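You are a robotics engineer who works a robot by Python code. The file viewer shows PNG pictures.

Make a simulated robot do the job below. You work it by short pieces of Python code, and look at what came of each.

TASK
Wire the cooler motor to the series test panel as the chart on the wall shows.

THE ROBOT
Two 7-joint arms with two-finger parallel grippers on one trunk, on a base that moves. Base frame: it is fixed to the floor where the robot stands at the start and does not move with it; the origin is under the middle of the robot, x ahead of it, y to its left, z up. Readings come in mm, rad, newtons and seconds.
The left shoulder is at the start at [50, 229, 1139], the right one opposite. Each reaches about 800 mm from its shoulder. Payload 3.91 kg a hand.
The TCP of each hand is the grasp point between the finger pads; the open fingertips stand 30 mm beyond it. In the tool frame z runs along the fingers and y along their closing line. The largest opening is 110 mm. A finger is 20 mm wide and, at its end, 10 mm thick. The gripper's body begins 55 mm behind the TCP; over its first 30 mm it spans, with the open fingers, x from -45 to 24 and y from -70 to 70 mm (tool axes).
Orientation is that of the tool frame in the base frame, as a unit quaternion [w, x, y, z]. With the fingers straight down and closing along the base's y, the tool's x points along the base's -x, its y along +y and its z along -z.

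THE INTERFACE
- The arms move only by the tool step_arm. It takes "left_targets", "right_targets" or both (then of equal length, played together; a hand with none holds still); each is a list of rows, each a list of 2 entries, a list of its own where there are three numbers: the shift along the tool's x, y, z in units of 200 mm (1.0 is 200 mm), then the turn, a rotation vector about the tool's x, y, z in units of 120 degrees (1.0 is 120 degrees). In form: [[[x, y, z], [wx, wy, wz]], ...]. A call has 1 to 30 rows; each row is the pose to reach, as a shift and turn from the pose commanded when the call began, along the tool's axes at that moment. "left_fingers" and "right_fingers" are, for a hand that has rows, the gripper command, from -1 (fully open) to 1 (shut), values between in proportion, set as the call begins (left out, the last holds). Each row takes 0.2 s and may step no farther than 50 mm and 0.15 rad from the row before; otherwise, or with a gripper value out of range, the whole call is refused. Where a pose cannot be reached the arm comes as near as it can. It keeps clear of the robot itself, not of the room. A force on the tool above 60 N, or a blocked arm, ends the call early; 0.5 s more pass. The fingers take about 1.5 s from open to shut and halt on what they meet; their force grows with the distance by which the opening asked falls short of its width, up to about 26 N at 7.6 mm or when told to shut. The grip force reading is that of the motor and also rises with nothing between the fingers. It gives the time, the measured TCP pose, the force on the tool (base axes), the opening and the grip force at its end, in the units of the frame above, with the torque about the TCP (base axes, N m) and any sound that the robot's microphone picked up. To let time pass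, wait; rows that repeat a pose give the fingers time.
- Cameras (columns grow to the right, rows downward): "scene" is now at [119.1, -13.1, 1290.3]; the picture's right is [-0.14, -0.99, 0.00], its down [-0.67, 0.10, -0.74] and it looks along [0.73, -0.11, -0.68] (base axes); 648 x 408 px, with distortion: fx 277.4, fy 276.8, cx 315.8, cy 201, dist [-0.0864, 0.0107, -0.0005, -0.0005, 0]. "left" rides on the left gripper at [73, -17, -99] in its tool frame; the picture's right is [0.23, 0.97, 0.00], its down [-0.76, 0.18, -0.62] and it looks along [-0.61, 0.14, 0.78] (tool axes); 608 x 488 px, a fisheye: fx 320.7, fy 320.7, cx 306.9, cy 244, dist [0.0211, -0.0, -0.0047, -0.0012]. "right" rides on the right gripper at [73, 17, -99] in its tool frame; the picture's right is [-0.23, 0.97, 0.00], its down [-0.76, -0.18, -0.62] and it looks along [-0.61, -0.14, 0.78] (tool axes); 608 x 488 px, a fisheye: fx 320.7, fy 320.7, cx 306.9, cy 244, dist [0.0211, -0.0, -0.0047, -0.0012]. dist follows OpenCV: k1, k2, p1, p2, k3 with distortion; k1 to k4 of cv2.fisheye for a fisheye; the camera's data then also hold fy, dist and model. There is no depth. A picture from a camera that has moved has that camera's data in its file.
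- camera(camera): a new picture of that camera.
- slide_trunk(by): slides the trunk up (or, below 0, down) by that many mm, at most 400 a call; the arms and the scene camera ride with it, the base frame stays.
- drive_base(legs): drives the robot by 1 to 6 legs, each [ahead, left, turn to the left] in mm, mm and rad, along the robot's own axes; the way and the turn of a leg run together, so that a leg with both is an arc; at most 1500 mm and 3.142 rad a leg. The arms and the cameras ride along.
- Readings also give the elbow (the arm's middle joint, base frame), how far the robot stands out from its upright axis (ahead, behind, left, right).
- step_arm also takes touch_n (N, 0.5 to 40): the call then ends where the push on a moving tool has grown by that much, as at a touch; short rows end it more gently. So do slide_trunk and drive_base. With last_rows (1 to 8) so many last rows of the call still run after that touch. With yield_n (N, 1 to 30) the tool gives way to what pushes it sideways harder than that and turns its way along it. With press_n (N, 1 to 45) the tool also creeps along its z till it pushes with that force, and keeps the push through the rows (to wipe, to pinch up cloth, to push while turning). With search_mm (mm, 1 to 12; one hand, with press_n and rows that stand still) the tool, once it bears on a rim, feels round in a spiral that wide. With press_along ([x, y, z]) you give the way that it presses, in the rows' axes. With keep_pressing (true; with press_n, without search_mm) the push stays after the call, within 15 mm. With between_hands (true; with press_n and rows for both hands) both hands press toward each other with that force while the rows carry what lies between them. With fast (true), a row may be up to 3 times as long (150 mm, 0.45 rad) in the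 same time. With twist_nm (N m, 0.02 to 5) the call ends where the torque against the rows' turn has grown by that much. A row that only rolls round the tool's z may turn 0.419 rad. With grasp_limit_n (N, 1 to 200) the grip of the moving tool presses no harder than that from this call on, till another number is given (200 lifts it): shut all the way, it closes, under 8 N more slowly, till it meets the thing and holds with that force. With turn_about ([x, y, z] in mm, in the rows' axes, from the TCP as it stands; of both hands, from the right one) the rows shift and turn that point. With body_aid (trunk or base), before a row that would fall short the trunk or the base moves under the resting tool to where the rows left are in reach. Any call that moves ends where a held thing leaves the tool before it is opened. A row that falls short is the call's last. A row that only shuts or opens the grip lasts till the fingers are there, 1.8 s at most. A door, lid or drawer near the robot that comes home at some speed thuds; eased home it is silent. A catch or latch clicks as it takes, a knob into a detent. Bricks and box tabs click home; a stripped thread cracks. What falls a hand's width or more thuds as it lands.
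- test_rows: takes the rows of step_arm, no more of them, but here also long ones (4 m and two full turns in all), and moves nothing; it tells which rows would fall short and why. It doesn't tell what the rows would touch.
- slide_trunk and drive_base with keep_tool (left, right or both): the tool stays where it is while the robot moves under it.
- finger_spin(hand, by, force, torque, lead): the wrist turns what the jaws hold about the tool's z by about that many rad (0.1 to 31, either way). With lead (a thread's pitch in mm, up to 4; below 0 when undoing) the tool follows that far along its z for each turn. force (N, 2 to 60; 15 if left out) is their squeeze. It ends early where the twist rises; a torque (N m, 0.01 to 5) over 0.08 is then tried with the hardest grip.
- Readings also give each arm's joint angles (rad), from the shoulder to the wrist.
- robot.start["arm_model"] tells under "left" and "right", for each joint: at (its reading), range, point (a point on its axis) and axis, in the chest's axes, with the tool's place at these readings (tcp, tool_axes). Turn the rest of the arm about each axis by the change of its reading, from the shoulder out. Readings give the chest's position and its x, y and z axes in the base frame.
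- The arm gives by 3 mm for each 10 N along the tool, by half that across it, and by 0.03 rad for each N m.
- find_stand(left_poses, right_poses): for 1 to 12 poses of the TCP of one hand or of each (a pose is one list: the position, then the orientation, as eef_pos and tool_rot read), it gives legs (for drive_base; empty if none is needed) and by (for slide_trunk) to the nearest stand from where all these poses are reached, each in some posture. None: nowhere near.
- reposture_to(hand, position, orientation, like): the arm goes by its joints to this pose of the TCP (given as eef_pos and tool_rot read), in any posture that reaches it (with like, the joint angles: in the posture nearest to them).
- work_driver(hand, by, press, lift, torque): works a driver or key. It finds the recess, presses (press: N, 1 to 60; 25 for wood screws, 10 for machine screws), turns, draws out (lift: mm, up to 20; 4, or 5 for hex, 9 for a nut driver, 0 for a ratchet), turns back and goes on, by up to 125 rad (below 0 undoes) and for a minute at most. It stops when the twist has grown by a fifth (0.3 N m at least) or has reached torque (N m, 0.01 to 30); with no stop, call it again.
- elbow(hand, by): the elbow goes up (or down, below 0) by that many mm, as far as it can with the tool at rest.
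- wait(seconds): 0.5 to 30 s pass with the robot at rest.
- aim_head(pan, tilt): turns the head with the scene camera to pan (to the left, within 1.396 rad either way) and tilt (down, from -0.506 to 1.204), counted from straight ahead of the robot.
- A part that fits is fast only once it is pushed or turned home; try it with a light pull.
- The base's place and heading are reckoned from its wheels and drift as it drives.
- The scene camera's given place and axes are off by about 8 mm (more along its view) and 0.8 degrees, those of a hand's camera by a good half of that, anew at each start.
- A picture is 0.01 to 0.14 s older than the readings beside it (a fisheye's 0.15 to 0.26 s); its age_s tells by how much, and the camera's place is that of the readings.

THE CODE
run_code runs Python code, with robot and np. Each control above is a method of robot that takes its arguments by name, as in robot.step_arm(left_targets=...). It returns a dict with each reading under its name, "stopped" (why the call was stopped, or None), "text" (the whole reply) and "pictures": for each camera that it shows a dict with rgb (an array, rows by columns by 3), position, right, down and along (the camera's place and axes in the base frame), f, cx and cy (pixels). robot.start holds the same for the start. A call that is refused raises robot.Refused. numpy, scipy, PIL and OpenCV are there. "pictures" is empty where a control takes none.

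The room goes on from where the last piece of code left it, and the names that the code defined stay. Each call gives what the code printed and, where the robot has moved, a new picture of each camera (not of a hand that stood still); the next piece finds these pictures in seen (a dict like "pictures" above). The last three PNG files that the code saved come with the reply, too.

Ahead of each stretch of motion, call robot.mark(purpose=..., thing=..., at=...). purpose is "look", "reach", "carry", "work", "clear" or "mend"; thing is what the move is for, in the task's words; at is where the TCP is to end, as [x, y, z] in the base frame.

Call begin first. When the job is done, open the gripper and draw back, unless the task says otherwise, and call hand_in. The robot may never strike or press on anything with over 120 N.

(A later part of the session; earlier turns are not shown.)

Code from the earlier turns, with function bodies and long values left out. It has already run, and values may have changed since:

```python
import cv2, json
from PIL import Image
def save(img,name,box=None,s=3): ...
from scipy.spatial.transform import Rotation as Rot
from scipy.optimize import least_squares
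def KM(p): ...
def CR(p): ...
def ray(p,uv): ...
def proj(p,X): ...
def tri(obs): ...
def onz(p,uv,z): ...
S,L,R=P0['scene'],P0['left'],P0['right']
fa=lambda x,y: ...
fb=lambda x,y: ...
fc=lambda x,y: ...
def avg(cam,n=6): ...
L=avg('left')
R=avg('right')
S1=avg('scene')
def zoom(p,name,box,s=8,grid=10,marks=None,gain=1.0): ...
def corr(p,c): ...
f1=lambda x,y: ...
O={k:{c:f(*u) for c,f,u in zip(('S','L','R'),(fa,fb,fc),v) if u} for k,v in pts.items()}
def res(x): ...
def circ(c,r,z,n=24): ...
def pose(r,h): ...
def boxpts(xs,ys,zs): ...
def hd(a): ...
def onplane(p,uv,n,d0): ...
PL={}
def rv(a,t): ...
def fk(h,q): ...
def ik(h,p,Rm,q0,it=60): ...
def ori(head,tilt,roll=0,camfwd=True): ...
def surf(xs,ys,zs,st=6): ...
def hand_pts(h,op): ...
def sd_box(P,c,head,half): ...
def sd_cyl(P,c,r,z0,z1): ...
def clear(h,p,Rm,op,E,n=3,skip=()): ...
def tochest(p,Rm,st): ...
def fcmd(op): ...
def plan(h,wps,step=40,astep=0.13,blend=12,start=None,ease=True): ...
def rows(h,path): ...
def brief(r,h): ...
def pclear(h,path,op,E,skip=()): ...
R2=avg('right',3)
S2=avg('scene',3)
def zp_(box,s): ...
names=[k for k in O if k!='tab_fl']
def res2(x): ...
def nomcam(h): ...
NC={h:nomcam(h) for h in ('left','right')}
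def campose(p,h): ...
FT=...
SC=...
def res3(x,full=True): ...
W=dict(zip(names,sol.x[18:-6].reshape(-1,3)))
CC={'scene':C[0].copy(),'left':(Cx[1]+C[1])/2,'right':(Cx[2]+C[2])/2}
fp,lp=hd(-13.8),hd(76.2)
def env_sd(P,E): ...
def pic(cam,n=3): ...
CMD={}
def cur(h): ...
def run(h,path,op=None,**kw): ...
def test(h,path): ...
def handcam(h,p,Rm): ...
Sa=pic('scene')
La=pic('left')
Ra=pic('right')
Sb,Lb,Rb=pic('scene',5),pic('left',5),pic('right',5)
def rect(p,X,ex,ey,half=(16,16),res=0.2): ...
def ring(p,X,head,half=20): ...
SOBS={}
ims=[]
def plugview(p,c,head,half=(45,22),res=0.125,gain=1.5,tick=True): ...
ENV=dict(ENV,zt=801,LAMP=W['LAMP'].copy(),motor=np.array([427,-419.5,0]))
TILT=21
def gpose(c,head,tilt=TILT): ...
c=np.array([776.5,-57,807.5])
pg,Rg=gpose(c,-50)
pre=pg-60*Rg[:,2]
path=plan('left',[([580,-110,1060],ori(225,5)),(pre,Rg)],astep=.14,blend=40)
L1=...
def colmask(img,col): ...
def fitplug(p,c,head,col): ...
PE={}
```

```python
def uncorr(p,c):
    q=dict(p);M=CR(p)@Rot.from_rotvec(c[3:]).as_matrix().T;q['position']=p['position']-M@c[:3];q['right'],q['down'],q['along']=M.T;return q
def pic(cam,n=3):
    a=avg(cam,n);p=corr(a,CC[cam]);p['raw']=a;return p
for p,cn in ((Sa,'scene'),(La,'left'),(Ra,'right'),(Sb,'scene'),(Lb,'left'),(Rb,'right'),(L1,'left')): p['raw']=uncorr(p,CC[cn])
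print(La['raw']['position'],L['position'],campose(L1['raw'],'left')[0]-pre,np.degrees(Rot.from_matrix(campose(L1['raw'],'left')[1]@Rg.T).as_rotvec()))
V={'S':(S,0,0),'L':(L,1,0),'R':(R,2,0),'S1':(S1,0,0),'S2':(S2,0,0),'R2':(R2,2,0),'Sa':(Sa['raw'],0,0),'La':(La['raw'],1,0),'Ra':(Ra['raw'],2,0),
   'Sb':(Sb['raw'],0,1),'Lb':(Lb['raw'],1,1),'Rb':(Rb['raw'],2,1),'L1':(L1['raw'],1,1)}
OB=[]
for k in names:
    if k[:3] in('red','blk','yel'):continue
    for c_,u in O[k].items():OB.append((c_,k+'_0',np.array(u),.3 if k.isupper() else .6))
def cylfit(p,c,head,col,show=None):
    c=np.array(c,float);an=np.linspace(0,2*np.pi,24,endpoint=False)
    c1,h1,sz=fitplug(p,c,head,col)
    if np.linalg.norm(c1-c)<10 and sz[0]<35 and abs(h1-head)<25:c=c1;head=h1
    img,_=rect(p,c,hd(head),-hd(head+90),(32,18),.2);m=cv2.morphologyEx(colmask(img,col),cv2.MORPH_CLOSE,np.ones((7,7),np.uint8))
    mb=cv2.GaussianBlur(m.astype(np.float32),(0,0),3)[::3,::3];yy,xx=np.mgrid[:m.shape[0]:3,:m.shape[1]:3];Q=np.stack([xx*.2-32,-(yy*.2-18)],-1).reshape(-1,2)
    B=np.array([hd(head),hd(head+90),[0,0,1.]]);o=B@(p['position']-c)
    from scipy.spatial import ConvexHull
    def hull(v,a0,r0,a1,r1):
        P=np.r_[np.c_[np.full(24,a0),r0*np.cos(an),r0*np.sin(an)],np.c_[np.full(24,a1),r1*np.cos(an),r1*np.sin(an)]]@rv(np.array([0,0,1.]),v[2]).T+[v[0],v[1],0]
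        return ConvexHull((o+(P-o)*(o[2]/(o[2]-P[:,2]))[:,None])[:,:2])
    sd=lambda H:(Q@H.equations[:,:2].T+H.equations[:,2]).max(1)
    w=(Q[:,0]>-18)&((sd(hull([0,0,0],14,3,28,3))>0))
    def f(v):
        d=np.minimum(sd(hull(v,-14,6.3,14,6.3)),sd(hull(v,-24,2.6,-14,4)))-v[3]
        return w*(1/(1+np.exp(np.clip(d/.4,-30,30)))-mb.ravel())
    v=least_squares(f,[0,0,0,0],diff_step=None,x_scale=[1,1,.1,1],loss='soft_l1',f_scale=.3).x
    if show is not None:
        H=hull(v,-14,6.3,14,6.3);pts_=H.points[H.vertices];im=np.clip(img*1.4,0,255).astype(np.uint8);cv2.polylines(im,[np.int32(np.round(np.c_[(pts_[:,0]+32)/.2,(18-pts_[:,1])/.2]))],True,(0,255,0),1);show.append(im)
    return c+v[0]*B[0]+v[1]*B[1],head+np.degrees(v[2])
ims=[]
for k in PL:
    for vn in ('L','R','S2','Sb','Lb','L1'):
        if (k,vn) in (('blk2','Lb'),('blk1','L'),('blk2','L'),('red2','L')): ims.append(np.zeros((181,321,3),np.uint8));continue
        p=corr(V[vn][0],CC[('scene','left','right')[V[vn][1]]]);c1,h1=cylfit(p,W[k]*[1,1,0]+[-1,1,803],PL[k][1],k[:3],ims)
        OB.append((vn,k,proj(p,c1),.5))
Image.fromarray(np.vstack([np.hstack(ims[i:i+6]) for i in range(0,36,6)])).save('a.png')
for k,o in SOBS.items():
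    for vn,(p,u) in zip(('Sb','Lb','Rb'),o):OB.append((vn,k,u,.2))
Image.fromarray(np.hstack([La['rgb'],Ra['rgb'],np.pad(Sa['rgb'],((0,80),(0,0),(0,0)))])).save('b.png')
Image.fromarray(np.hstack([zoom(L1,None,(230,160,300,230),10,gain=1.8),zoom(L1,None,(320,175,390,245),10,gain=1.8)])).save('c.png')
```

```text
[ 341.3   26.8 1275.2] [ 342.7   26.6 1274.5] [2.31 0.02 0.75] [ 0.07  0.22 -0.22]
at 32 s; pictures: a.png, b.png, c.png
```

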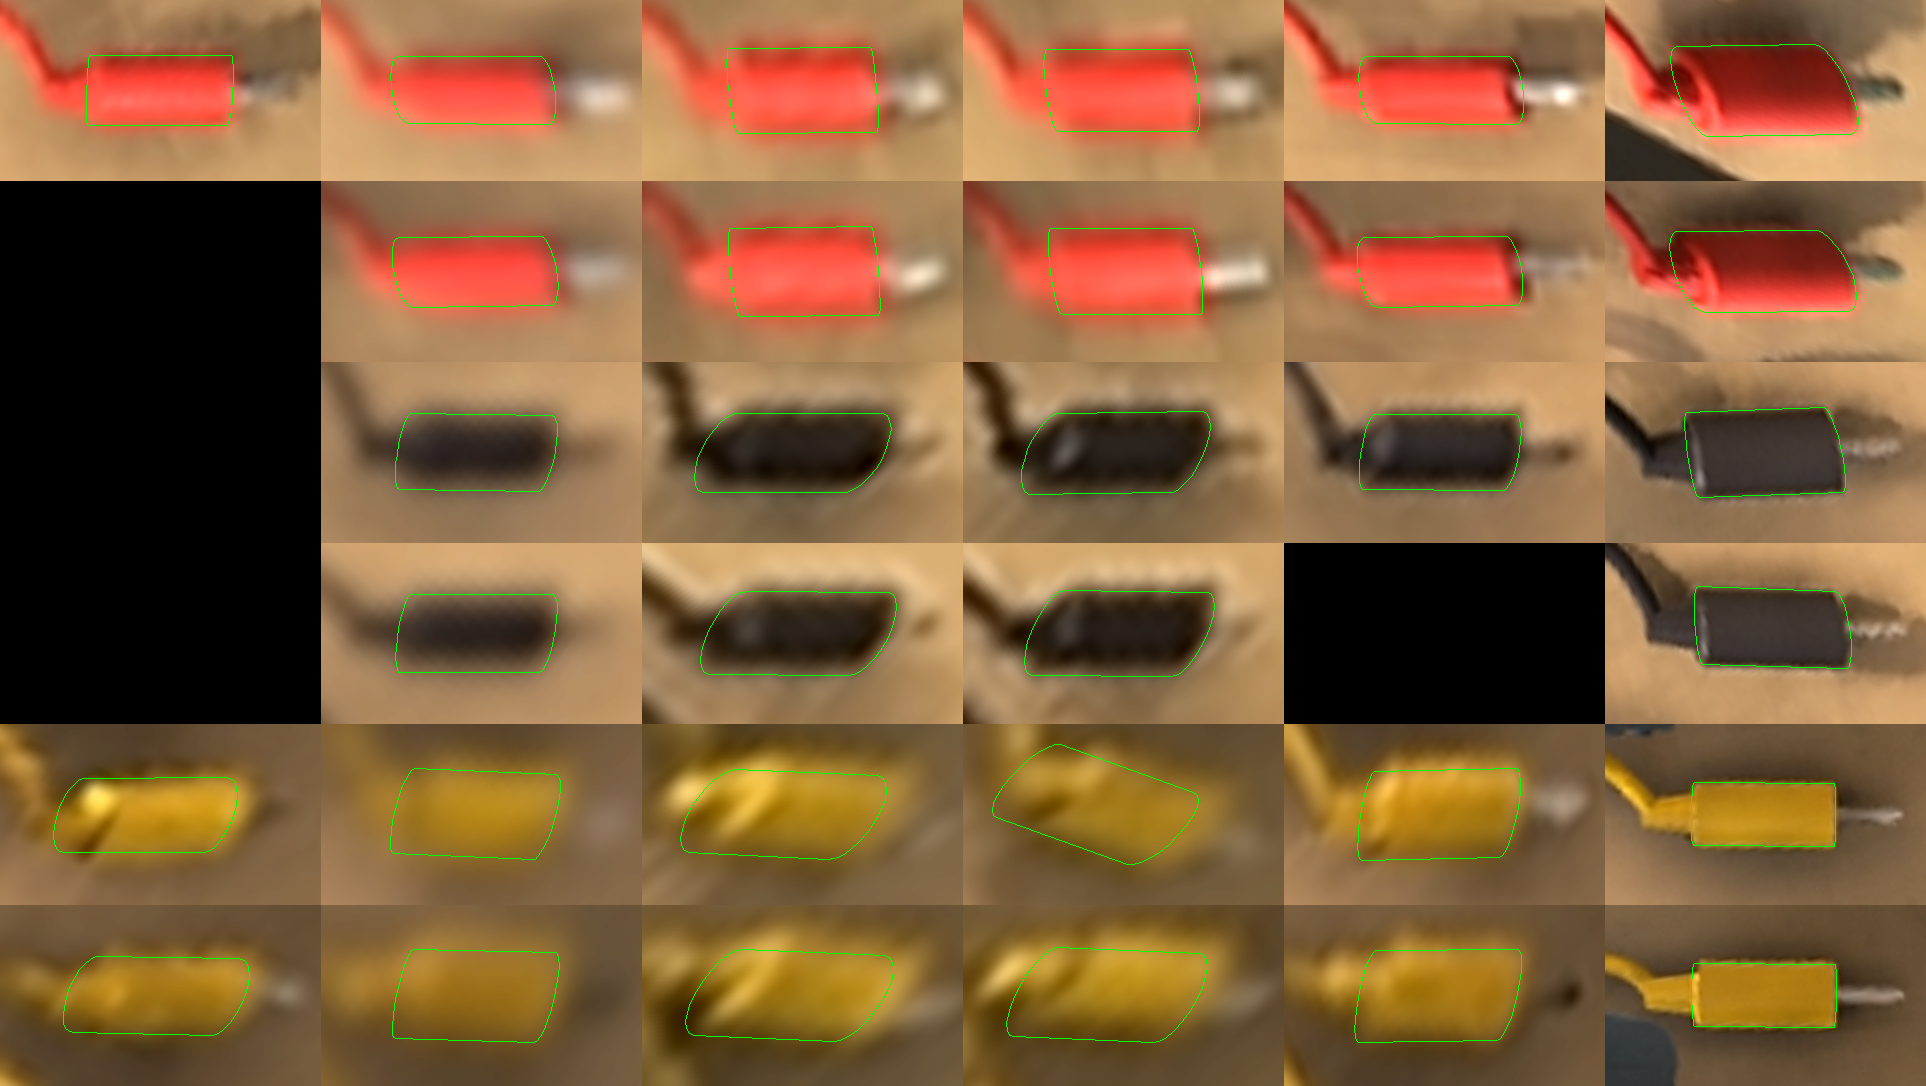

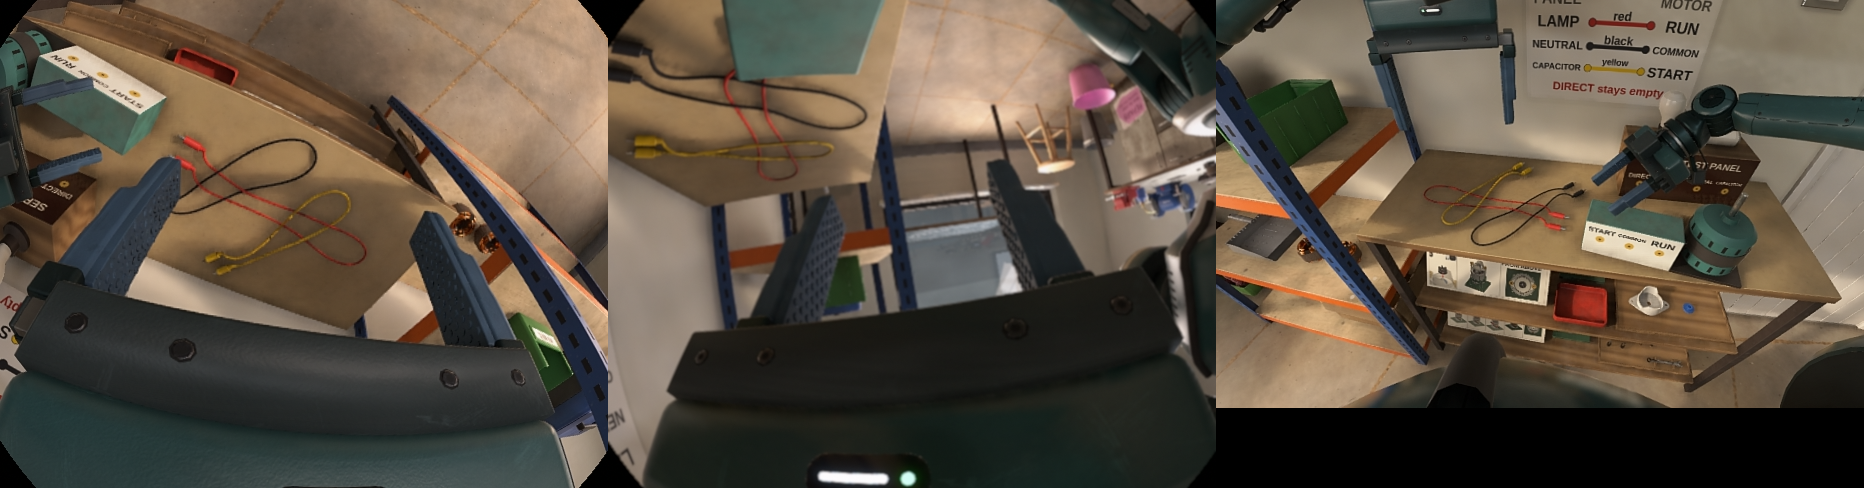

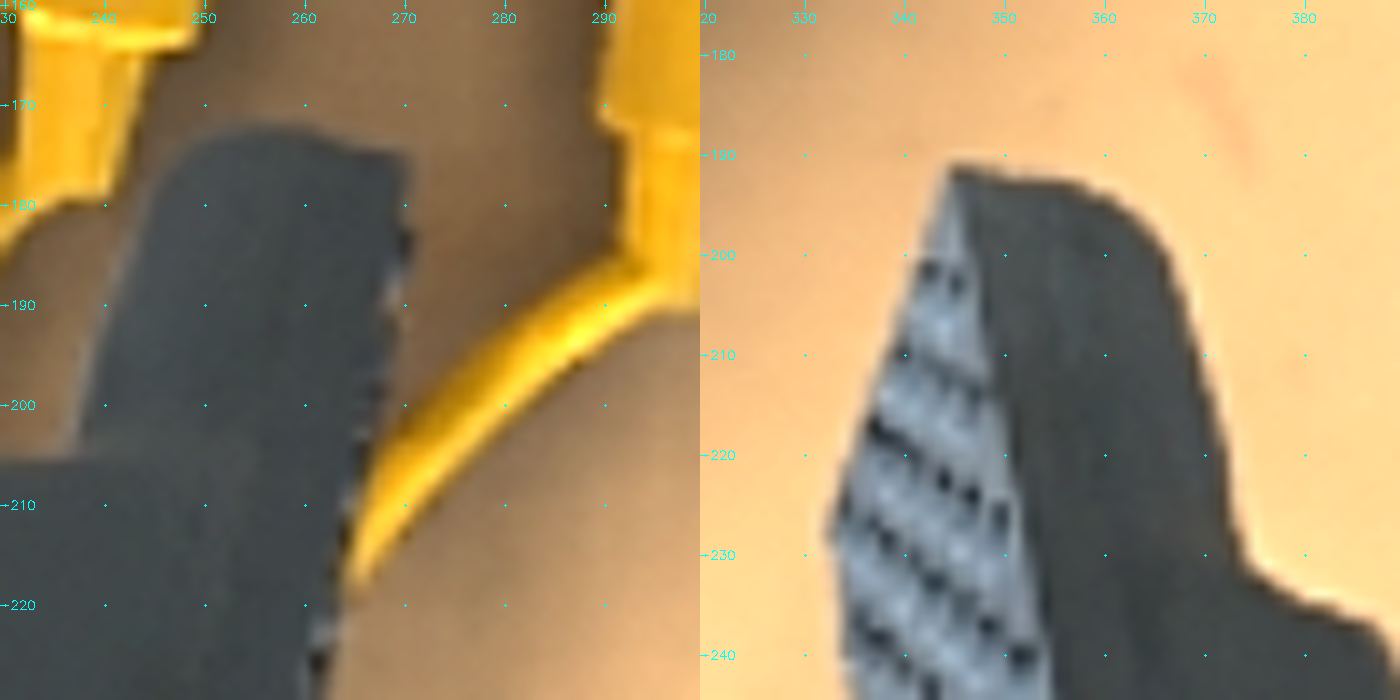

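```python
OB=[o for o in OB if not(o[1][:3]=='yel' and o[0] in('L','S2','Sb','R'))]
FT+=[('left',1,-15.3,(270.5,175)),('left',1,15.3,(344.2,190.6)),('left',-1,15.3,(331.8,227))]
for k in ('START','COMMON','RUN'):
    for vn,p in (('Sa',Sa),('La',La)):
        x=W[k]+[3,-4,-4];OB.append((vn,k,ring(p,x,-24,20)[0],.2))
OB.append(('La','DIRECT',ring(La,W['DIRECT']+[1,-5,-3],-13.8,18)[0],.2))
CN=('scene','left','right')
def drift(p,d):
    q=dict(p);Rz=rv(np.array([0,0,1.]),d[2]);q['position']=Rz@p['position']+[d[0],d[1],0];q['right'],q['down'],q['along']=(Rz@CR(p)).T;return q
def BA(ref=1,extra=None,verbose=True):
    vs=sorted({o[0] for o in OB});ps=sorted({o[1] for o in OB});sts=sorted({V[v][2] for v in vs}-{ref})
    X0=[]
    for k in ps:
        o=[(corr(V[v][0],CC[CN[V[v][1]]]),u) for v,kk,u,s in OB if kk==k];X0.append(tri(o)[0] if len(o)>1 else onz(*o[0],804))
    byv={v:(np.array([ps.index(o[1]) for o in OB if o[0]==v]),np.array([o[2] for o in OB if o[0]==v]),np.array([o[3] for o in OB if o[0]==v])[:,None]) for v in vs}
    sv=np.array([.8,.8,.8,.0015,.0015,.0015]);sg=np.array([[6,6,9,.01,.01,.01],[3,3,6,.006,.006,.006],[3,3,6,.006,.006,.006]]);n1=24+3*len(sts);n2=n1+6*len(vs)
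    def unpack(x):
        C=x[:18].reshape(3,6);D=dict(zip(sts,x[24:n1].reshape(-1,3)));N=x[n1:n2].reshape(-1,6);cs={}
        for v,nn in zip(vs,N):
            p=corr(V[v][0],C[V[v][1]]+nn);cs[v]=drift(p,D[V[v][2]]) if V[v][2]!=ref else p
        return C,x[18:24],D,N,x[n2:].reshape(-1,3),cs
    def f(x):
        C,g,D,N,X,cs=unpack(x);Z=dict(zip(ps,X));r=[(C/sg).ravel(),(N/sv).ravel()]+[d/[15,15,.02] for d in D.values()]
        for v in vs:i,u,s=byv[v];r.append(((np.atleast_2d(proj(cs[v],X[i]))-u)/s).ravel())
        hc={'left':corr(NC['left'],C[1]),'right':corr(NC['right'],C[2])}
        for h in hc:
            P=[[sx*g[0],yy,g[1]] for hh,sx,yy,u in FT if hh==h]+[[g[2],sy*g[3+i],g[5]] for hh,sy,i,u in SC if hh==h];U=[t[3] for t in FT+SC if t[0]==h]
            r.append(((proj(hc[h],P)-U)/.4).ravel())
        r.append([(g[0]-10)/.3,(g[1]-30)/.3,(g[2]-24)/2])
        for grp in (['START_0','COMMON_0','RUN_0','START','COMMON','RUN'],['DIRECT_0','LAMP_0','DIRECT','LAMP','NEUTRAL','CAP'],['box_tfl_0','box_tfr_0','box_tbl_0','box_tbr_0'],[k for k in ps if k[:3] in('red','blk','yel')],['pan_tfl_0','pan_tbl_0','pan_tfr_0'],['pan_bfl_0','box_bfl_0','box_bfr_0']):
            z=np.array([Z[k][2] for k in grp]);r.append((z-z.mean())/.2)
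        if extra:r.append(extra(Z))
        return np.concatenate(r)
    x0=np.r_[np.concatenate([CC[c] for c in CN]),10,30,24,24.6,44.8,-63.2,np.zeros(n2-24),np.ravel(X0)]
    s=least_squares(f,x0,x_scale='jac',loss='soft_l1',f_scale=2,max_nfev=15);C,g,D,N,X,cs=unpack(s.x);Z=dict(zip(ps,X))
    sd=np.sqrt(np.diag(np.linalg.inv(s.jac.T@s.jac)))[n2:].reshape(-1,3)
    print('cost',s.cost,len(s.fun)-len(x0),g,D);print(np.c_[C[:,:3],np.degrees(C[:,3:])])
    if verbose:
        for v,nn in zip(vs,N):print(v,nn[:3],np.degrees(nn[3:]))
    for k,e in zip(ps,sd):
        if not k.endswith('_0') or 'bfl' in k:print(k,Z[k],e,[(v,*np.round(proj(cs[v],Z[k])-u,1).tolist()) for v,kk,u,_ in OB if kk==k] if verbose else '')
    return C,Z,cs
Cn,Z,cs=BA()
```

```text
cost 88.96284451957501 212 [  9.83  29.69  23.8   24.55  44.75 -63.2 ] {0: array([0.05, 0.13, 0.  ])}
[[ 7.46  4.94 -6.75  0.65 -0.37 -0.08]
 [ 1.51 -3.49  8.96  0.02  0.07 -0.2 ]
 [ 1.14 -0.95  5.   -0.35  0.26 -0.14]]
L [ 0.29  0.62 -1.35] [-0.02 -0.06 -0.12]
L1 [-0.35  0.76  0.35] [-0.02 -0.05  0.1 ]
La [ 0.37 -0.01  0.18] [ 0.    0.05 -0.02]
Lb [-0.23 -0.02 -0.27] [-0.03 -0.04  0.09]
R [0.26 0.51 0.5 ] [-0.03  0.01 -0.06]
R2 [-0.02 -0.29 -0.57] [ 0.05  0.04 -0.03]
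Rb [-0.19 -0.51  0.31] [ 0.05 -0.02  0.01]
S [ 0.44 -0.22  0.06] [0.04 0.03 0.  ]
S1 [0.17 0.18 0.05] [-0.02  0.02 -0.01]
S2 [ 0.21 -0.24 -0.43] [-0.    0.01 -0.08]
Sa [-0.33  0.12  0.18] [-0.01 -0.04  0.  ]
Sb [0.47 0.14 0.57] [-0.03  0.03  0.06]
CAP [ 582.78 -549.94  850.12] [1.21 0.88 0.91] [('Sb', -0.1, 0.1), ('Lb', 0.0, 0.1), ('Rb', 0.0, -0.0)]
COMMON [ 439.49 -240.28  849.55] [0.73 0.6  0.88] [('Sb', -0.0, -0.0), ('Lb', 0.0, -0.1), ('Rb', -0.1, -0.0), ('Sa', 0.0, -0.0), ('La', -0.0, -0.0)]
DIRECT [ 632.92 -337.39  850.16] [1.12 0.69 0.92] [('Sb', 0.1, 0.1), ('Lb', 0.0, -0.1), ('La', 0.1, 0.1)]
LAMP [ 616.32 -407.64  850.1 ] [1.17 0.76 0.92] [('Sb', 0.0, 0.1), ('Lb', 0.0, -0.0)]
NEUTRAL [ 599.53 -479.41  850.08] [1.17 0.77 0.91] [('Sb', 0.0, 0.0), ('Lb', 0.0, 0.0), ('Rb', 0.0, -0.0)]
RUN [ 415.44 -294.78  849.51] [0.72 0.6  0.86] [('Sb', -0.0, -0.1), ('Lb', -0.1, -0.1), ('Rb', 0.1, -0.0), ('Sa', -0.1, -0.0), ('La', -0.1, 0.1)]
START [ 463.57 -185.77  849.59] [0.75 0.61 0.9 ] [('Sb', -0.0, -0.0), ('Lb', 0.1, -0.1), ('Rb', -0.2, 0.0), ('Sa', 0.0, 0.1), ('La', 0.1, -0.1)]
blk1 [ 662.94 -188.81  801.96] [0.89 0.84 1.05] [('R', 0.6, -0.1), ('S2', -0.7, 0.2), ('Sb', -0.0, -0.2), ('Lb', -0.4, 1.2), ('L1', 0.3, 0.2)]
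blk2 [ 697.32 -168.79  801.99] [0.89 0.88 1.05] [('R', 0.6, -0.2), ('S2', -0.9, 0.3), ('Sb', -0.2, -0.2), ('L1', 0.5, -0.3)]
box_bfl_0 [ 460.44 -157.44  799.07] [1.23 1.09 1.47] [('S', -0.0, 0.4), ('L', 0.2, 0.1), ('R', -0.3, 0.2)]
pan_bfl_0 [ 603.84 -288.89  799.11] [1.39 1.01 1.46] [('L', 0.8, 0.4), ('R', -0.0, -0.6), ('S1', -0.0, 0.3), ('R2', -0.5, 0.3)]
red1 [ 549.16 -106.54  802.13] [0.91 0.79 1.05] [('L', 1.4, 0.1), ('R', -0.7, -0.4), ('S2', -0.2, 0.6), ('Sb', 0.4, -0.0), ('Lb', -0.9, 1.1), ('L1', -0.4, 0.1)]
red2 [ 586.24 -120.74  802.15] [0.96 0.81 1.05] [('R', -0.7, -0.6), ('S2', -0.4, 0.6), ('Sb', 0.2, 0.1), ('Lb', -0.8, 1.1), ('L1', -0.9, 0.1)]
yel1 [776.55 -54.61 802.  ] [0.89 0.76 1.06] [('Lb', 0.3, 0.5), ('L1', 0.1, 0.1)]
yel2 [804.88 -30.24 802.02] [0.95 0.8  1.06] [('Lb', 0.3, 0.1), ('L1', 0.0, -0.0)]
at 32 s; pictures: none, as the robot has not moved
```

```python
for i,n in enumerate(CN):CC[n]=Cn[i].copy()
for k in Z:
    if not k.endswith('_0'):W[k]=Z[k].copy()
L1=dict(corr(L1['raw'],CC['left']),raw=L1['raw'])
c,hh=cylfit(L1,W['yel1']+[0,0,2],-49,'yel');print(c,hh)
c=c-[1.3,0,0]
pg,Rg=gpose(c,hh)
path=plan('left',[(pg+[0,0,22]-3*hd(hh),Rg),(pg+[0,0,6],Rg)],step=18,blend=5)
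r=run('left',path)
path=plan('left',[(pg+[0,0,-6],Rg)],step=1.5,ease=False)
r=run('left',path,touch_n=3)
L2=pic('left');print(campose(L2['raw'],'left')[0])
```

```text
[777.18 -55.37 804.  ] -49.293589715841115
t 32.9 pos [769.5, -46.0, 836.5] F [0.3, -0.5, 0.1] T [0.01, -0.01, -0.02] op 30.6 0.2 q [1.414, 0.962, -1.749, 1.079, -1.478, 0.895, -0.059] elbow [514.2, 199.9, 1104.7] chest [27.3, -10.0, 1139.5] stop None ["left joints allow a turn about the tool's z of: [2.967, -2.967]"]
  err [1.45 0.27 0.2 ] [0.01 0.35 0.13]
t 34.8 pos [767.1, -48.0, 830.9] F [0.1, -0.2, -0.2] T [-0.03, -0.02, -0.01] op 30.6 0.1 q [1.403, 0.96, -1.751, 1.077, -1.48, 0.887, -0.059] elbow [511.4, 196.0, 1101.7] chest [27.2, -9.9, 1139.5] stop stopped in row 7 (left hand): the force on the tool changed by as much as was asked; the commanded pose now lies on the row's line, as far along as the tool got ["left joints allow a turn about the tool's z of: [2.793, -2.967]", "stopped in row 7 (left hand): the force on the tool changed by as much as was asked; the commanded pose now lies on the row's line, as far along as the tool got"]
  err [-0.95 -1.73  6.6 ] [0.   0.33 0.08]
[769.87 -46.3  831.67]
at 35 s; pictures: scene, left
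```

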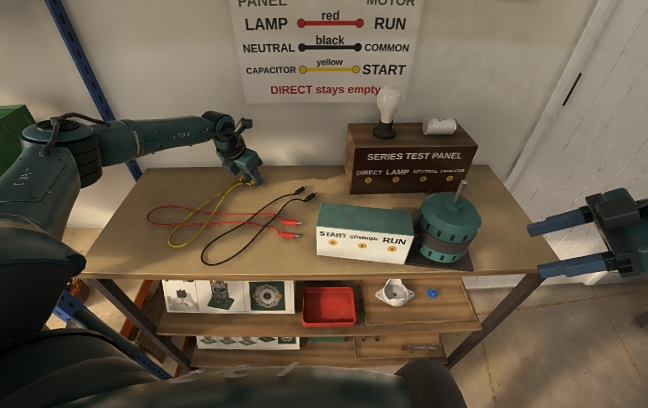

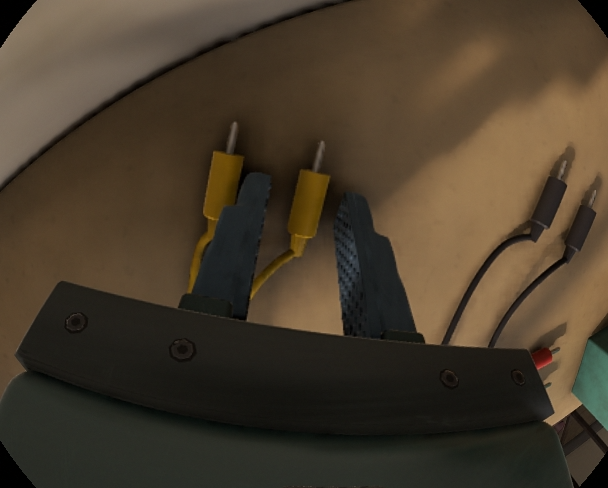

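```python
def toolcam(p,h='left'):
    c=corr(NC[h],CC[h]);c['rgb']=p['rgb'];return c
for z in (802,805.5):
    o=[[cylfit(p,W[k]*[1,1,0]+[0,0,z],PL[k][1],k[:3])[0] for k in ('yel1','blk2','blk1')] for p in (L1,L2)]
    print(z,[[round(np.linalg.norm(a[0]-b),1) for b in a[1:]] for a in o],o[1][0])
pnow=np.array([pg[0],pg[1],831.0]);CMD['left']=(pnow,Rg)
r=run('left',[(pnow+[0,0,.5],Rg)],0)
L3=pic('left')
t=np.radians(TILT);FT_=np.array([np.cos(t),0,np.sin(t)]);UT=np.array([np.sin(t),0,-np.cos(t)]);LT=np.array([0,-1.,0])
def inhand(p,d=26,res=.1,gain=1.5):
    img,_=rect(toolcam(p),15*FT_-d*UT,FT_,-LT,(45,18),res);img=np.clip(img*gain,0,255).astype(np.uint8)
    for x in range(-20,60,10):
        for y in (-10,0,10):cv2.drawMarker(img,(int((x+30)/res),int((y+18)/res)),(0,255,255),0,5,1)
        cv2.putText(img,str(x),(int((x+30)/res)-8,14),0,.45,(0,255,255),1)
    return img
Image.fromarray(np.vstack([inhand(L2),inhand(L3)])).save('a.png')
```

```text
802 [[np.float64(138.6), np.float64(175.6)], [np.float64(140.3), np.float64(178.0)]] [774.63 -55.56 802.  ]
805.5 [[np.float64(136.2), np.float64(172.5)], [np.float64(136.8), np.float64(173.6)]] [775.28 -55.62 805.5 ]
t 35.5 pos [768.7, -45.2, 831.6] F [0.6, -0.1, 0.5] T [0.02, 0.0, -0.01] op 11.2 26.1 q [1.403, 0.962, -1.749, 1.077, -1.48, 0.887, -0.061] elbow [514.6, 200.6, 1102.0] chest [27.3, -9.9, 1139.5] stop None ["left joints allow a turn about the tool's z of: [2.793, -2.967]"]
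  err [0.65 1.07 0.1 ] [0.   0.33 0.08]
at 36 s; pictures: scene, left, a.png
```

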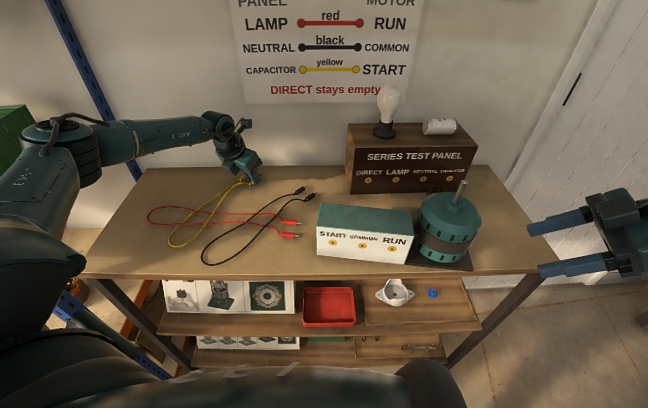

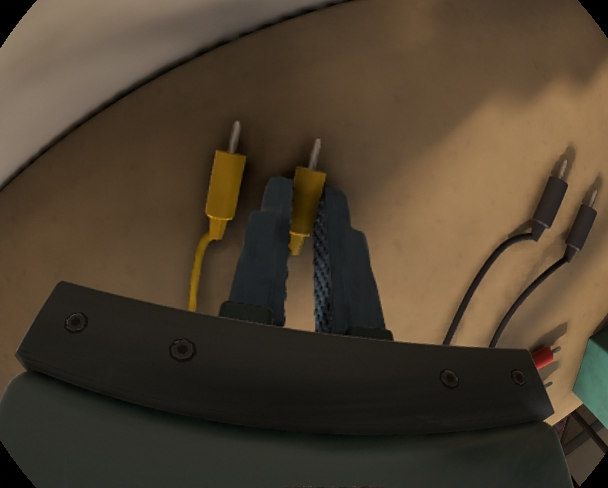

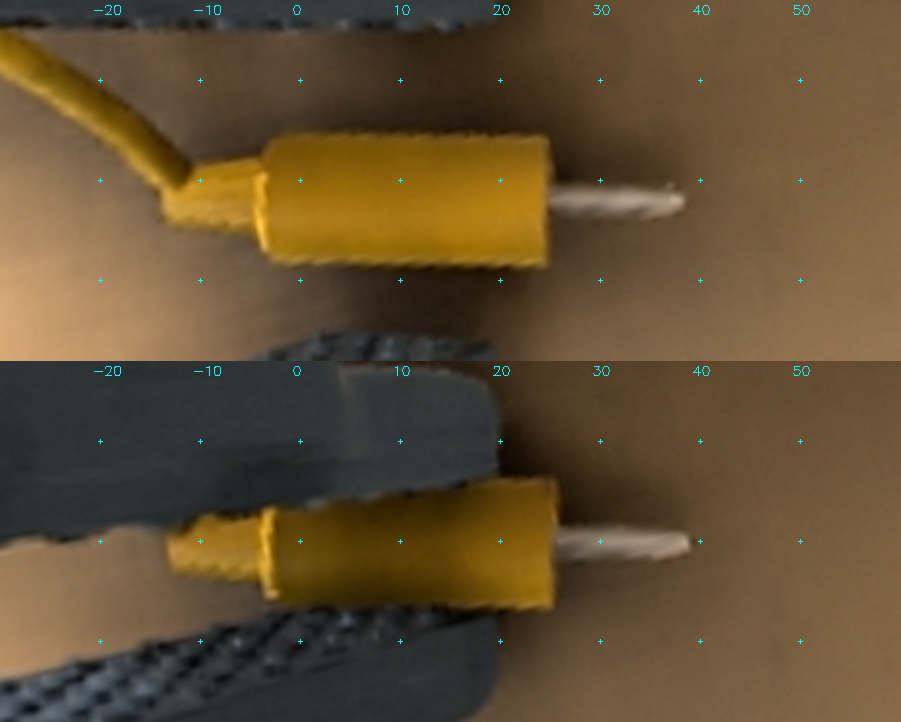

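```python
MH=float(np.degrees(np.arctan2(*(W['START']-W['RUN'])[[1,0]]))-90);print(MH)
ENV.update(zt=799,mh=MH,LAMP=W['LAMP'].copy(),ph=-13.5)
def ipose(s,head,gap,tip=39,d=25.5,tilt=TILT): return s-(tip+gap)*hd(head)+[0,0,d],ori(head,tilt)
pi_,Ri=ipose(W['START'],MH,12)
p,Rm=cur('left')
path=plan('left',[(p+[-8,4,55],Rm),([560,-45,915],ori(-35,TILT)),([425,-100,895],ori(MH,TILT)),(pi_,Ri)],step=32,blend=18);pclear('left',path[1:],13,ENV)
if test('left',path):
    robot.mark(purpose="carry",thing="yellow lead's plug to START",at=(pi_+25.5*hd(MH)).tolist())
    r=run('left',path)
    L4,R4,S4=pic('left'),pic('right',5),pic('scene')
    Image.fromarray(np.vstack([inhand(L3),inhand(L4)])).save('a.png')
    p,Rm=cur('left');ax=np.array([p+Rm@(a*FT_-25.5*UT) for a in (-3,25.5,39,51)])
    zoom(R4,'b.png',(270,125,370,205),12,marks=proj(R4,np.r_[ax,[W['START']]]),gain=1.2)
```

```text
-23.822443468434017
16 rows; clear [(29.9, 'fing', 'box', 15), (36.2, 'fing', 'table', 0), (64.6, 'body', 'box', 15), (97.1, 'cam', 'box', 15), (103.0, 'body', 'table', 0)]
every row is in reach
t 39.3 pos [416.5, -165.1, 874.6] F [0.1, 0.1, 0.0] T [-0.01, 0.01, 0.02] op 11.2 25.5 q [1.485, 0.663, -1.796, 2.175, -2.142, 1.482, 1.864] elbow [522.0, 106.2, 1112.7] chest [27.3, -10.0, 1139.5] stop None ["left joints allow a turn about the tool's z of: [5.236, -1.571]"]
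  err [-0.41  0.07 -0.49] [ 0.16  0.23 -0.23]
at 39 s; pictures: scene, left, a.png, b.png
```

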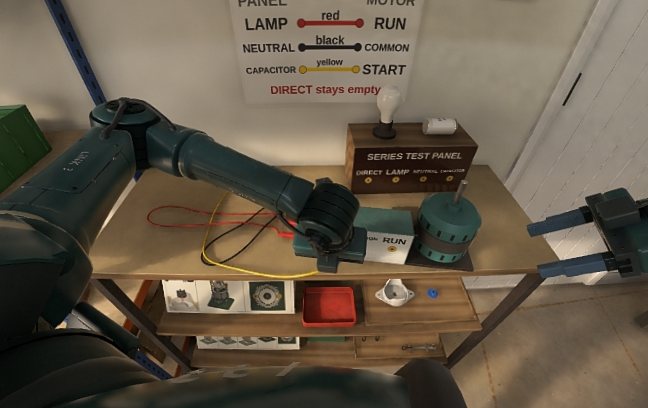

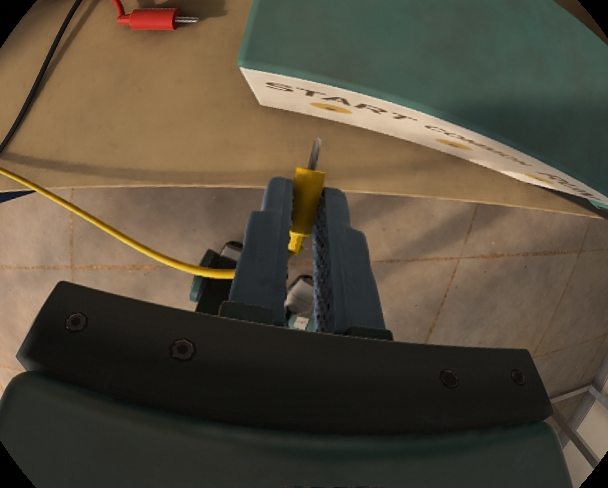

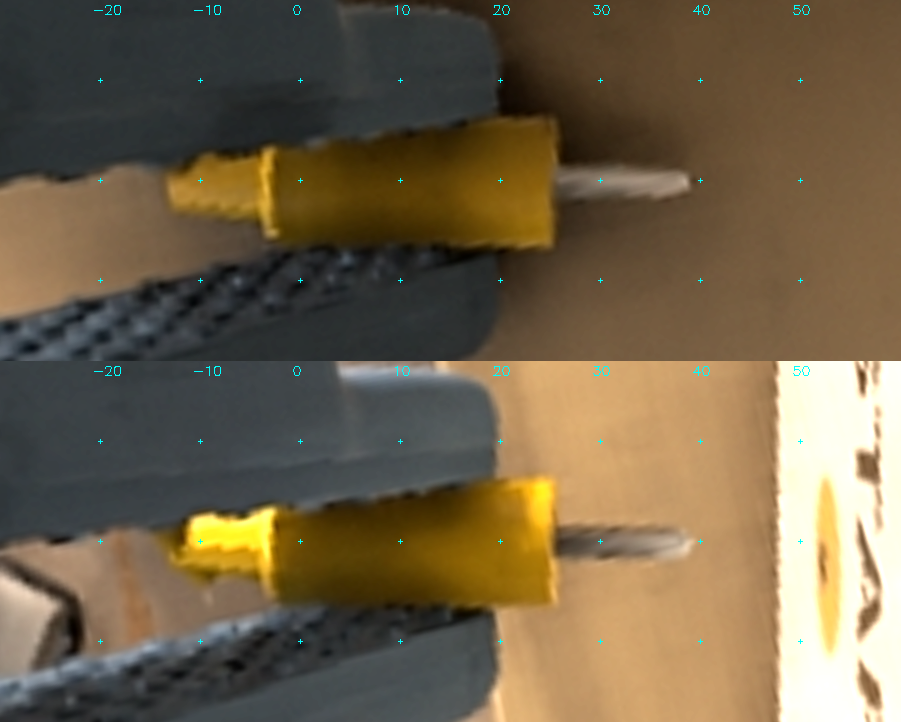

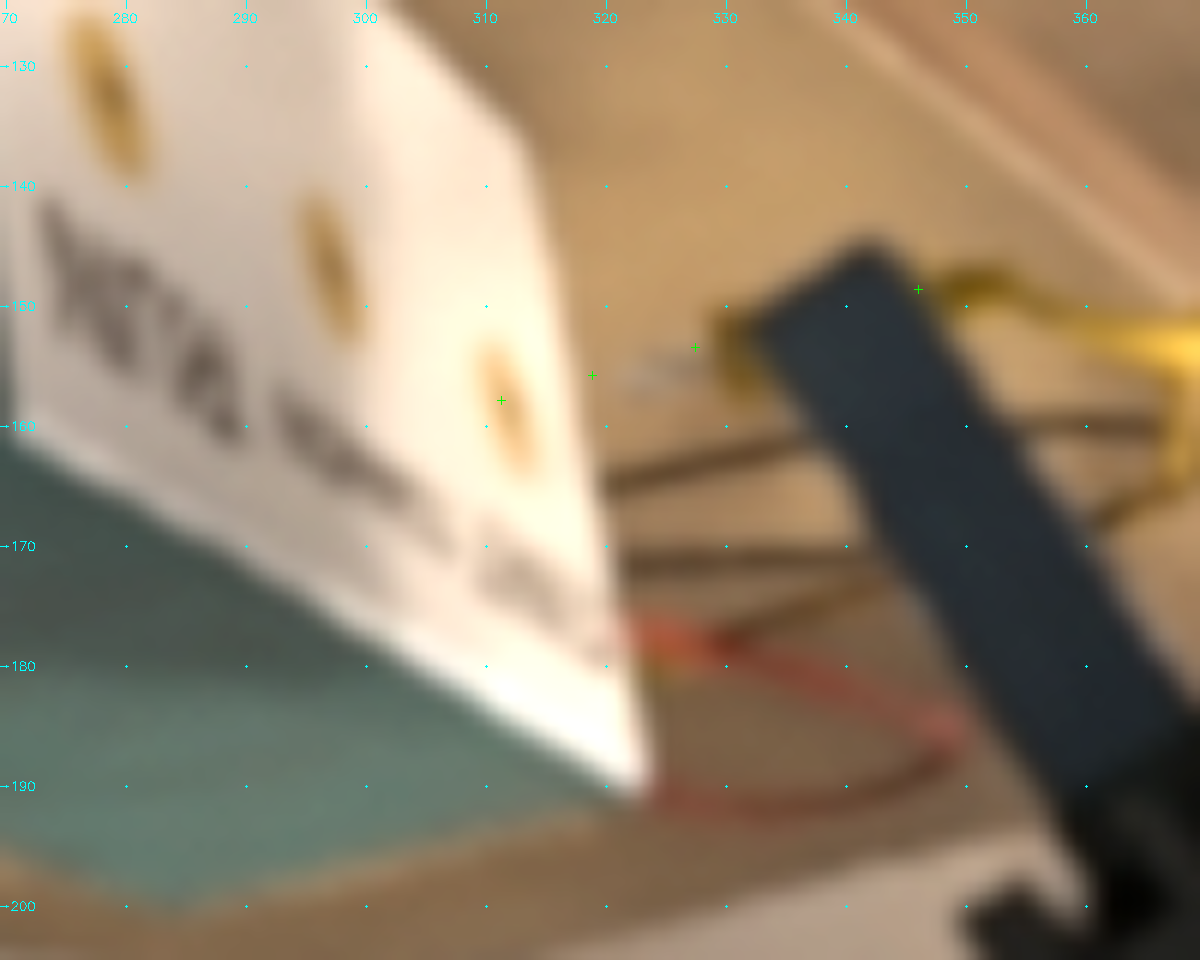

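```python
def sideview(p,d=25.5,res=.1,gain=1.3,lat=0):
    t,Rm=cur('left');img,_=rect(p,t+Rm@(25*FT_-d*UT+lat*LT),Rm@FT_,-Rm@UT,(45,20),res);img=np.clip(img*gain,0,255).astype(np.uint8)
    for x in range(-10,70,10):
        for y in (-10,-5,0,5,10):cv2.drawMarker(img,(int((x+20)/res),int((y+20)/res)),(0,255,255) if y else (255,0,0),0,5,1)
        cv2.putText(img,str(x),(int((x+20)/res)-8,14),0,.45,(0,255,255),1)
    return img
R4=pic('right',12)
Image.fromarray(np.vstack([sideview(R4,gain=1.1),sideview(R4,gain=1.8)])).save('a.png')
```

```text
at 39 s; pictures: a.png
```

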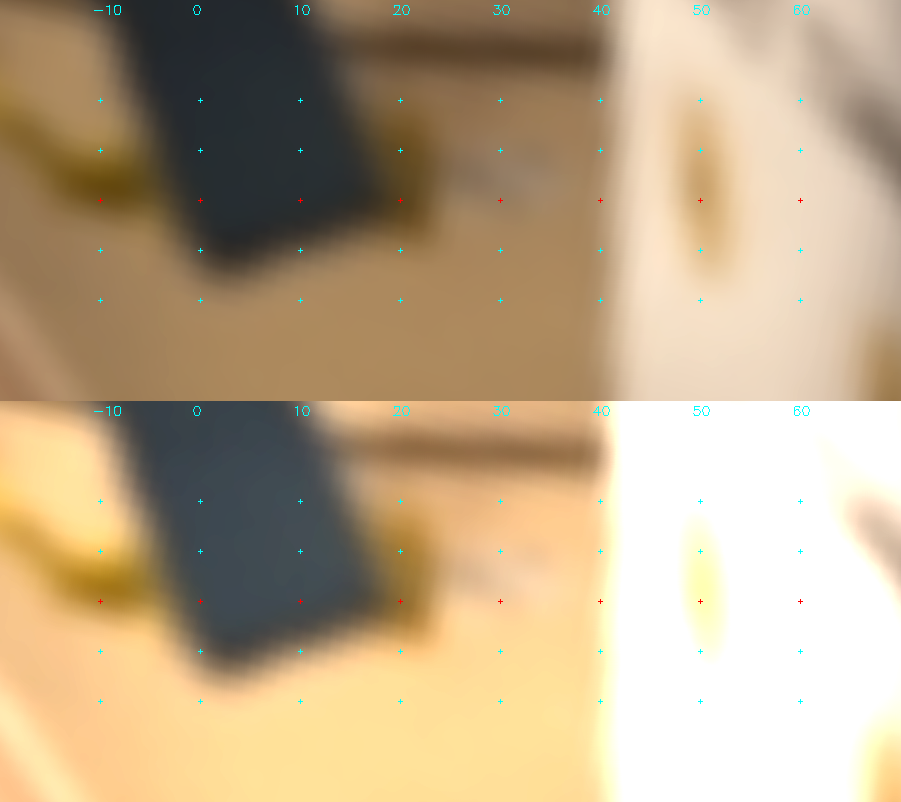

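```python
fm,lm=hd(MH),hd(MH+90)
p,Rm=cur('left');pa=p-2.2*lm+[0,0,-.2]
robot.mark(purpose="work",thing="yellow lead's plug into START",at=(pa+27.2*fm).tolist())
path=[(pa+5*fm,Rm),(pa+9*fm,Rm)]+[(pa+s*fm,Rm) for s in np.arange(11,31.5,2)]
r=run('left',path,touch_n=10)
L5,R5=pic('left'),pic('right',8)
Image.fromarray(np.vstack([inhand(L4),inhand(L5),sideview(R5)])).save('a.png')
print((np.array(r['left_eef_pos'])-pa)@fm,(campose(L5['raw'],'left')[0]-pa)@fm,ring(R5,W['START'],MH)[0]-ring(R4,W['START'],MH)[0])
```

```text
t 42.3 pos [436.5, -175.2, 875.2] F [0.4, 2.7, 0.9] T [0.08, -0.03, 0.07] op 11.2 26.5 q [1.487, 0.67, -1.778, 2.101, -2.117, 1.459, 1.798] elbow [517.9, 106.3, 1114.4] chest [27.3, -9.7, 1139.5] stop stopped in row 13 (left hand): the force on the tool changed by as much as was asked; the commanded pose now lies on the row's line, as far along as the tool got ["left joints allow a turn about the tool's z of: [5.061, -1.745]", "stopped in row 13 (left hand): the force on the tool changed by as much as was asked; the commanded pose now lies on the row's line, as far along as the tool got"]
  err [-7.88  4.5   0.31] [0.4  0.2  0.41]
21.96907700700714 22.8233952859777 [0.55 0.2 ]
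at 42 s; pictures: scene, left, a.png
```

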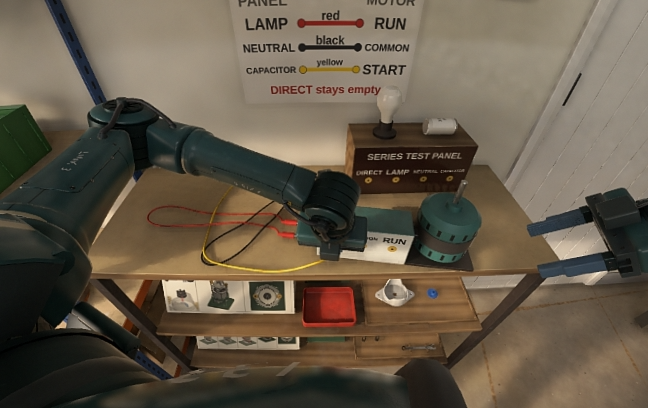

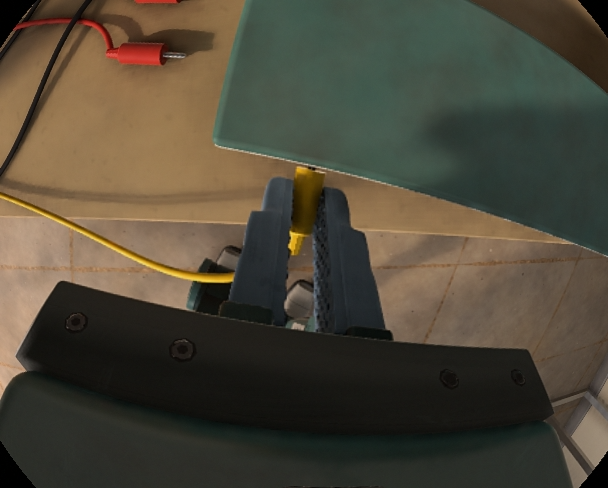

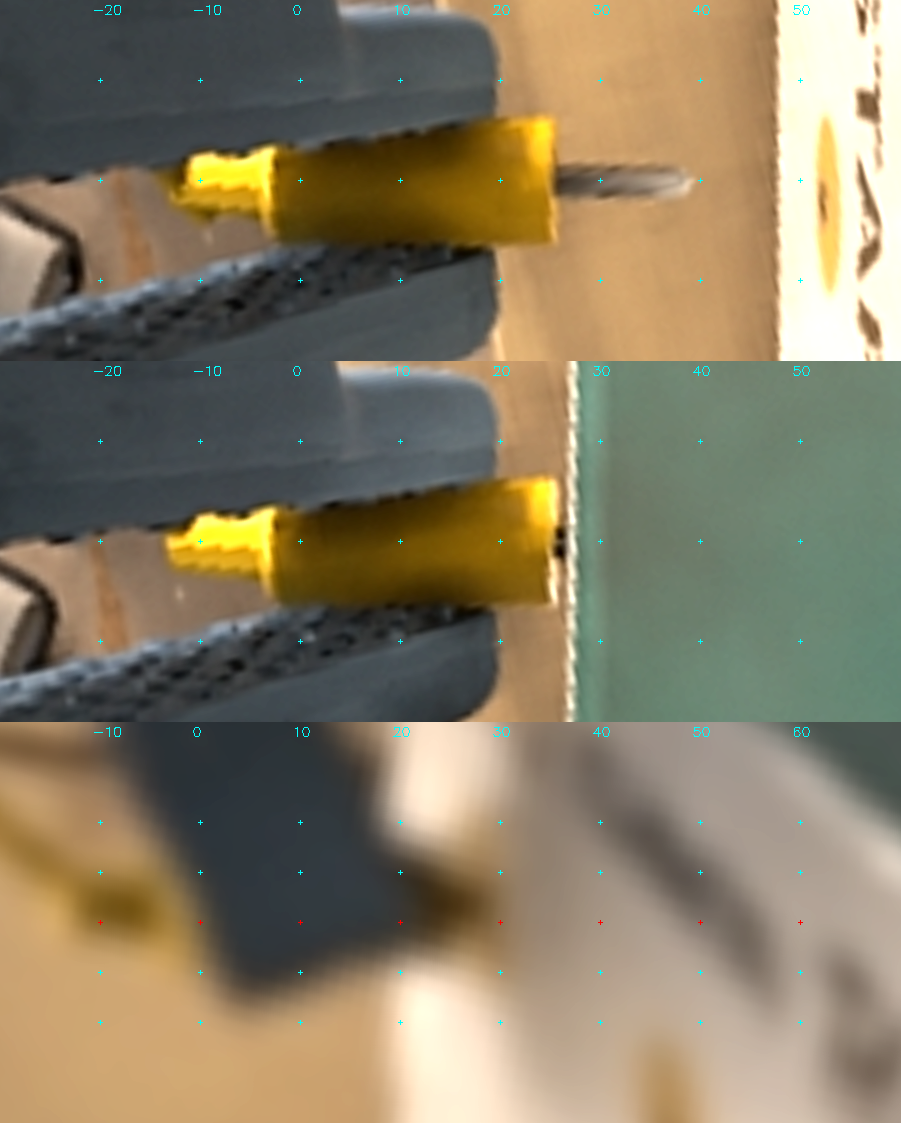

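```python
CMD['left']=(pa+22.4*fm,Ri);pa=pa+.6*lm
path=[(pa+s*fm,Ri) for s in (25,27.5,29.5,31,32.5,32.5)]
r=run('left',path)
L6,R6=pic('left'),pic('right',8)
Image.fromarray(np.vstack([inhand(L5),inhand(L6),sideview(R6)])).save('a.png')
print((np.array(r['left_eef_pos'])-pa)@fm,(campose(L6['raw'],'left')[0]-pa)@fm,np.array(r['left_force'])@fm,[ring(q,W['COMMON'],MH)[0]-ring(R4,W['COMMON'],MH)[0] for q in (R5,R6)])
```

```text
t 43.6 pos [440.1, -175.3, 875.5] F [-10.3, 9.9, 1.5] T [0.19, 0.16, 0.11] op 11.2 26.0 q [1.487, 0.672, -1.773, 2.079, -2.098, 1.449, 1.768] elbow [519.9, 108.1, 1112.6] chest [26.0, -9.7, 1138.1] stop None ["left joints allow a turn about the tool's z of: [5.061, -1.745]", 'heard: snap']
  err [-5.9   4.46  0.61] [0.89 0.81 0.36]
25.3027528598875 27.476212181992466 -13.421101994573906 [array([-0.24, -0.92]), array([-1.21, -1.38])]
at 44 s; pictures: scene, left, a.png
```

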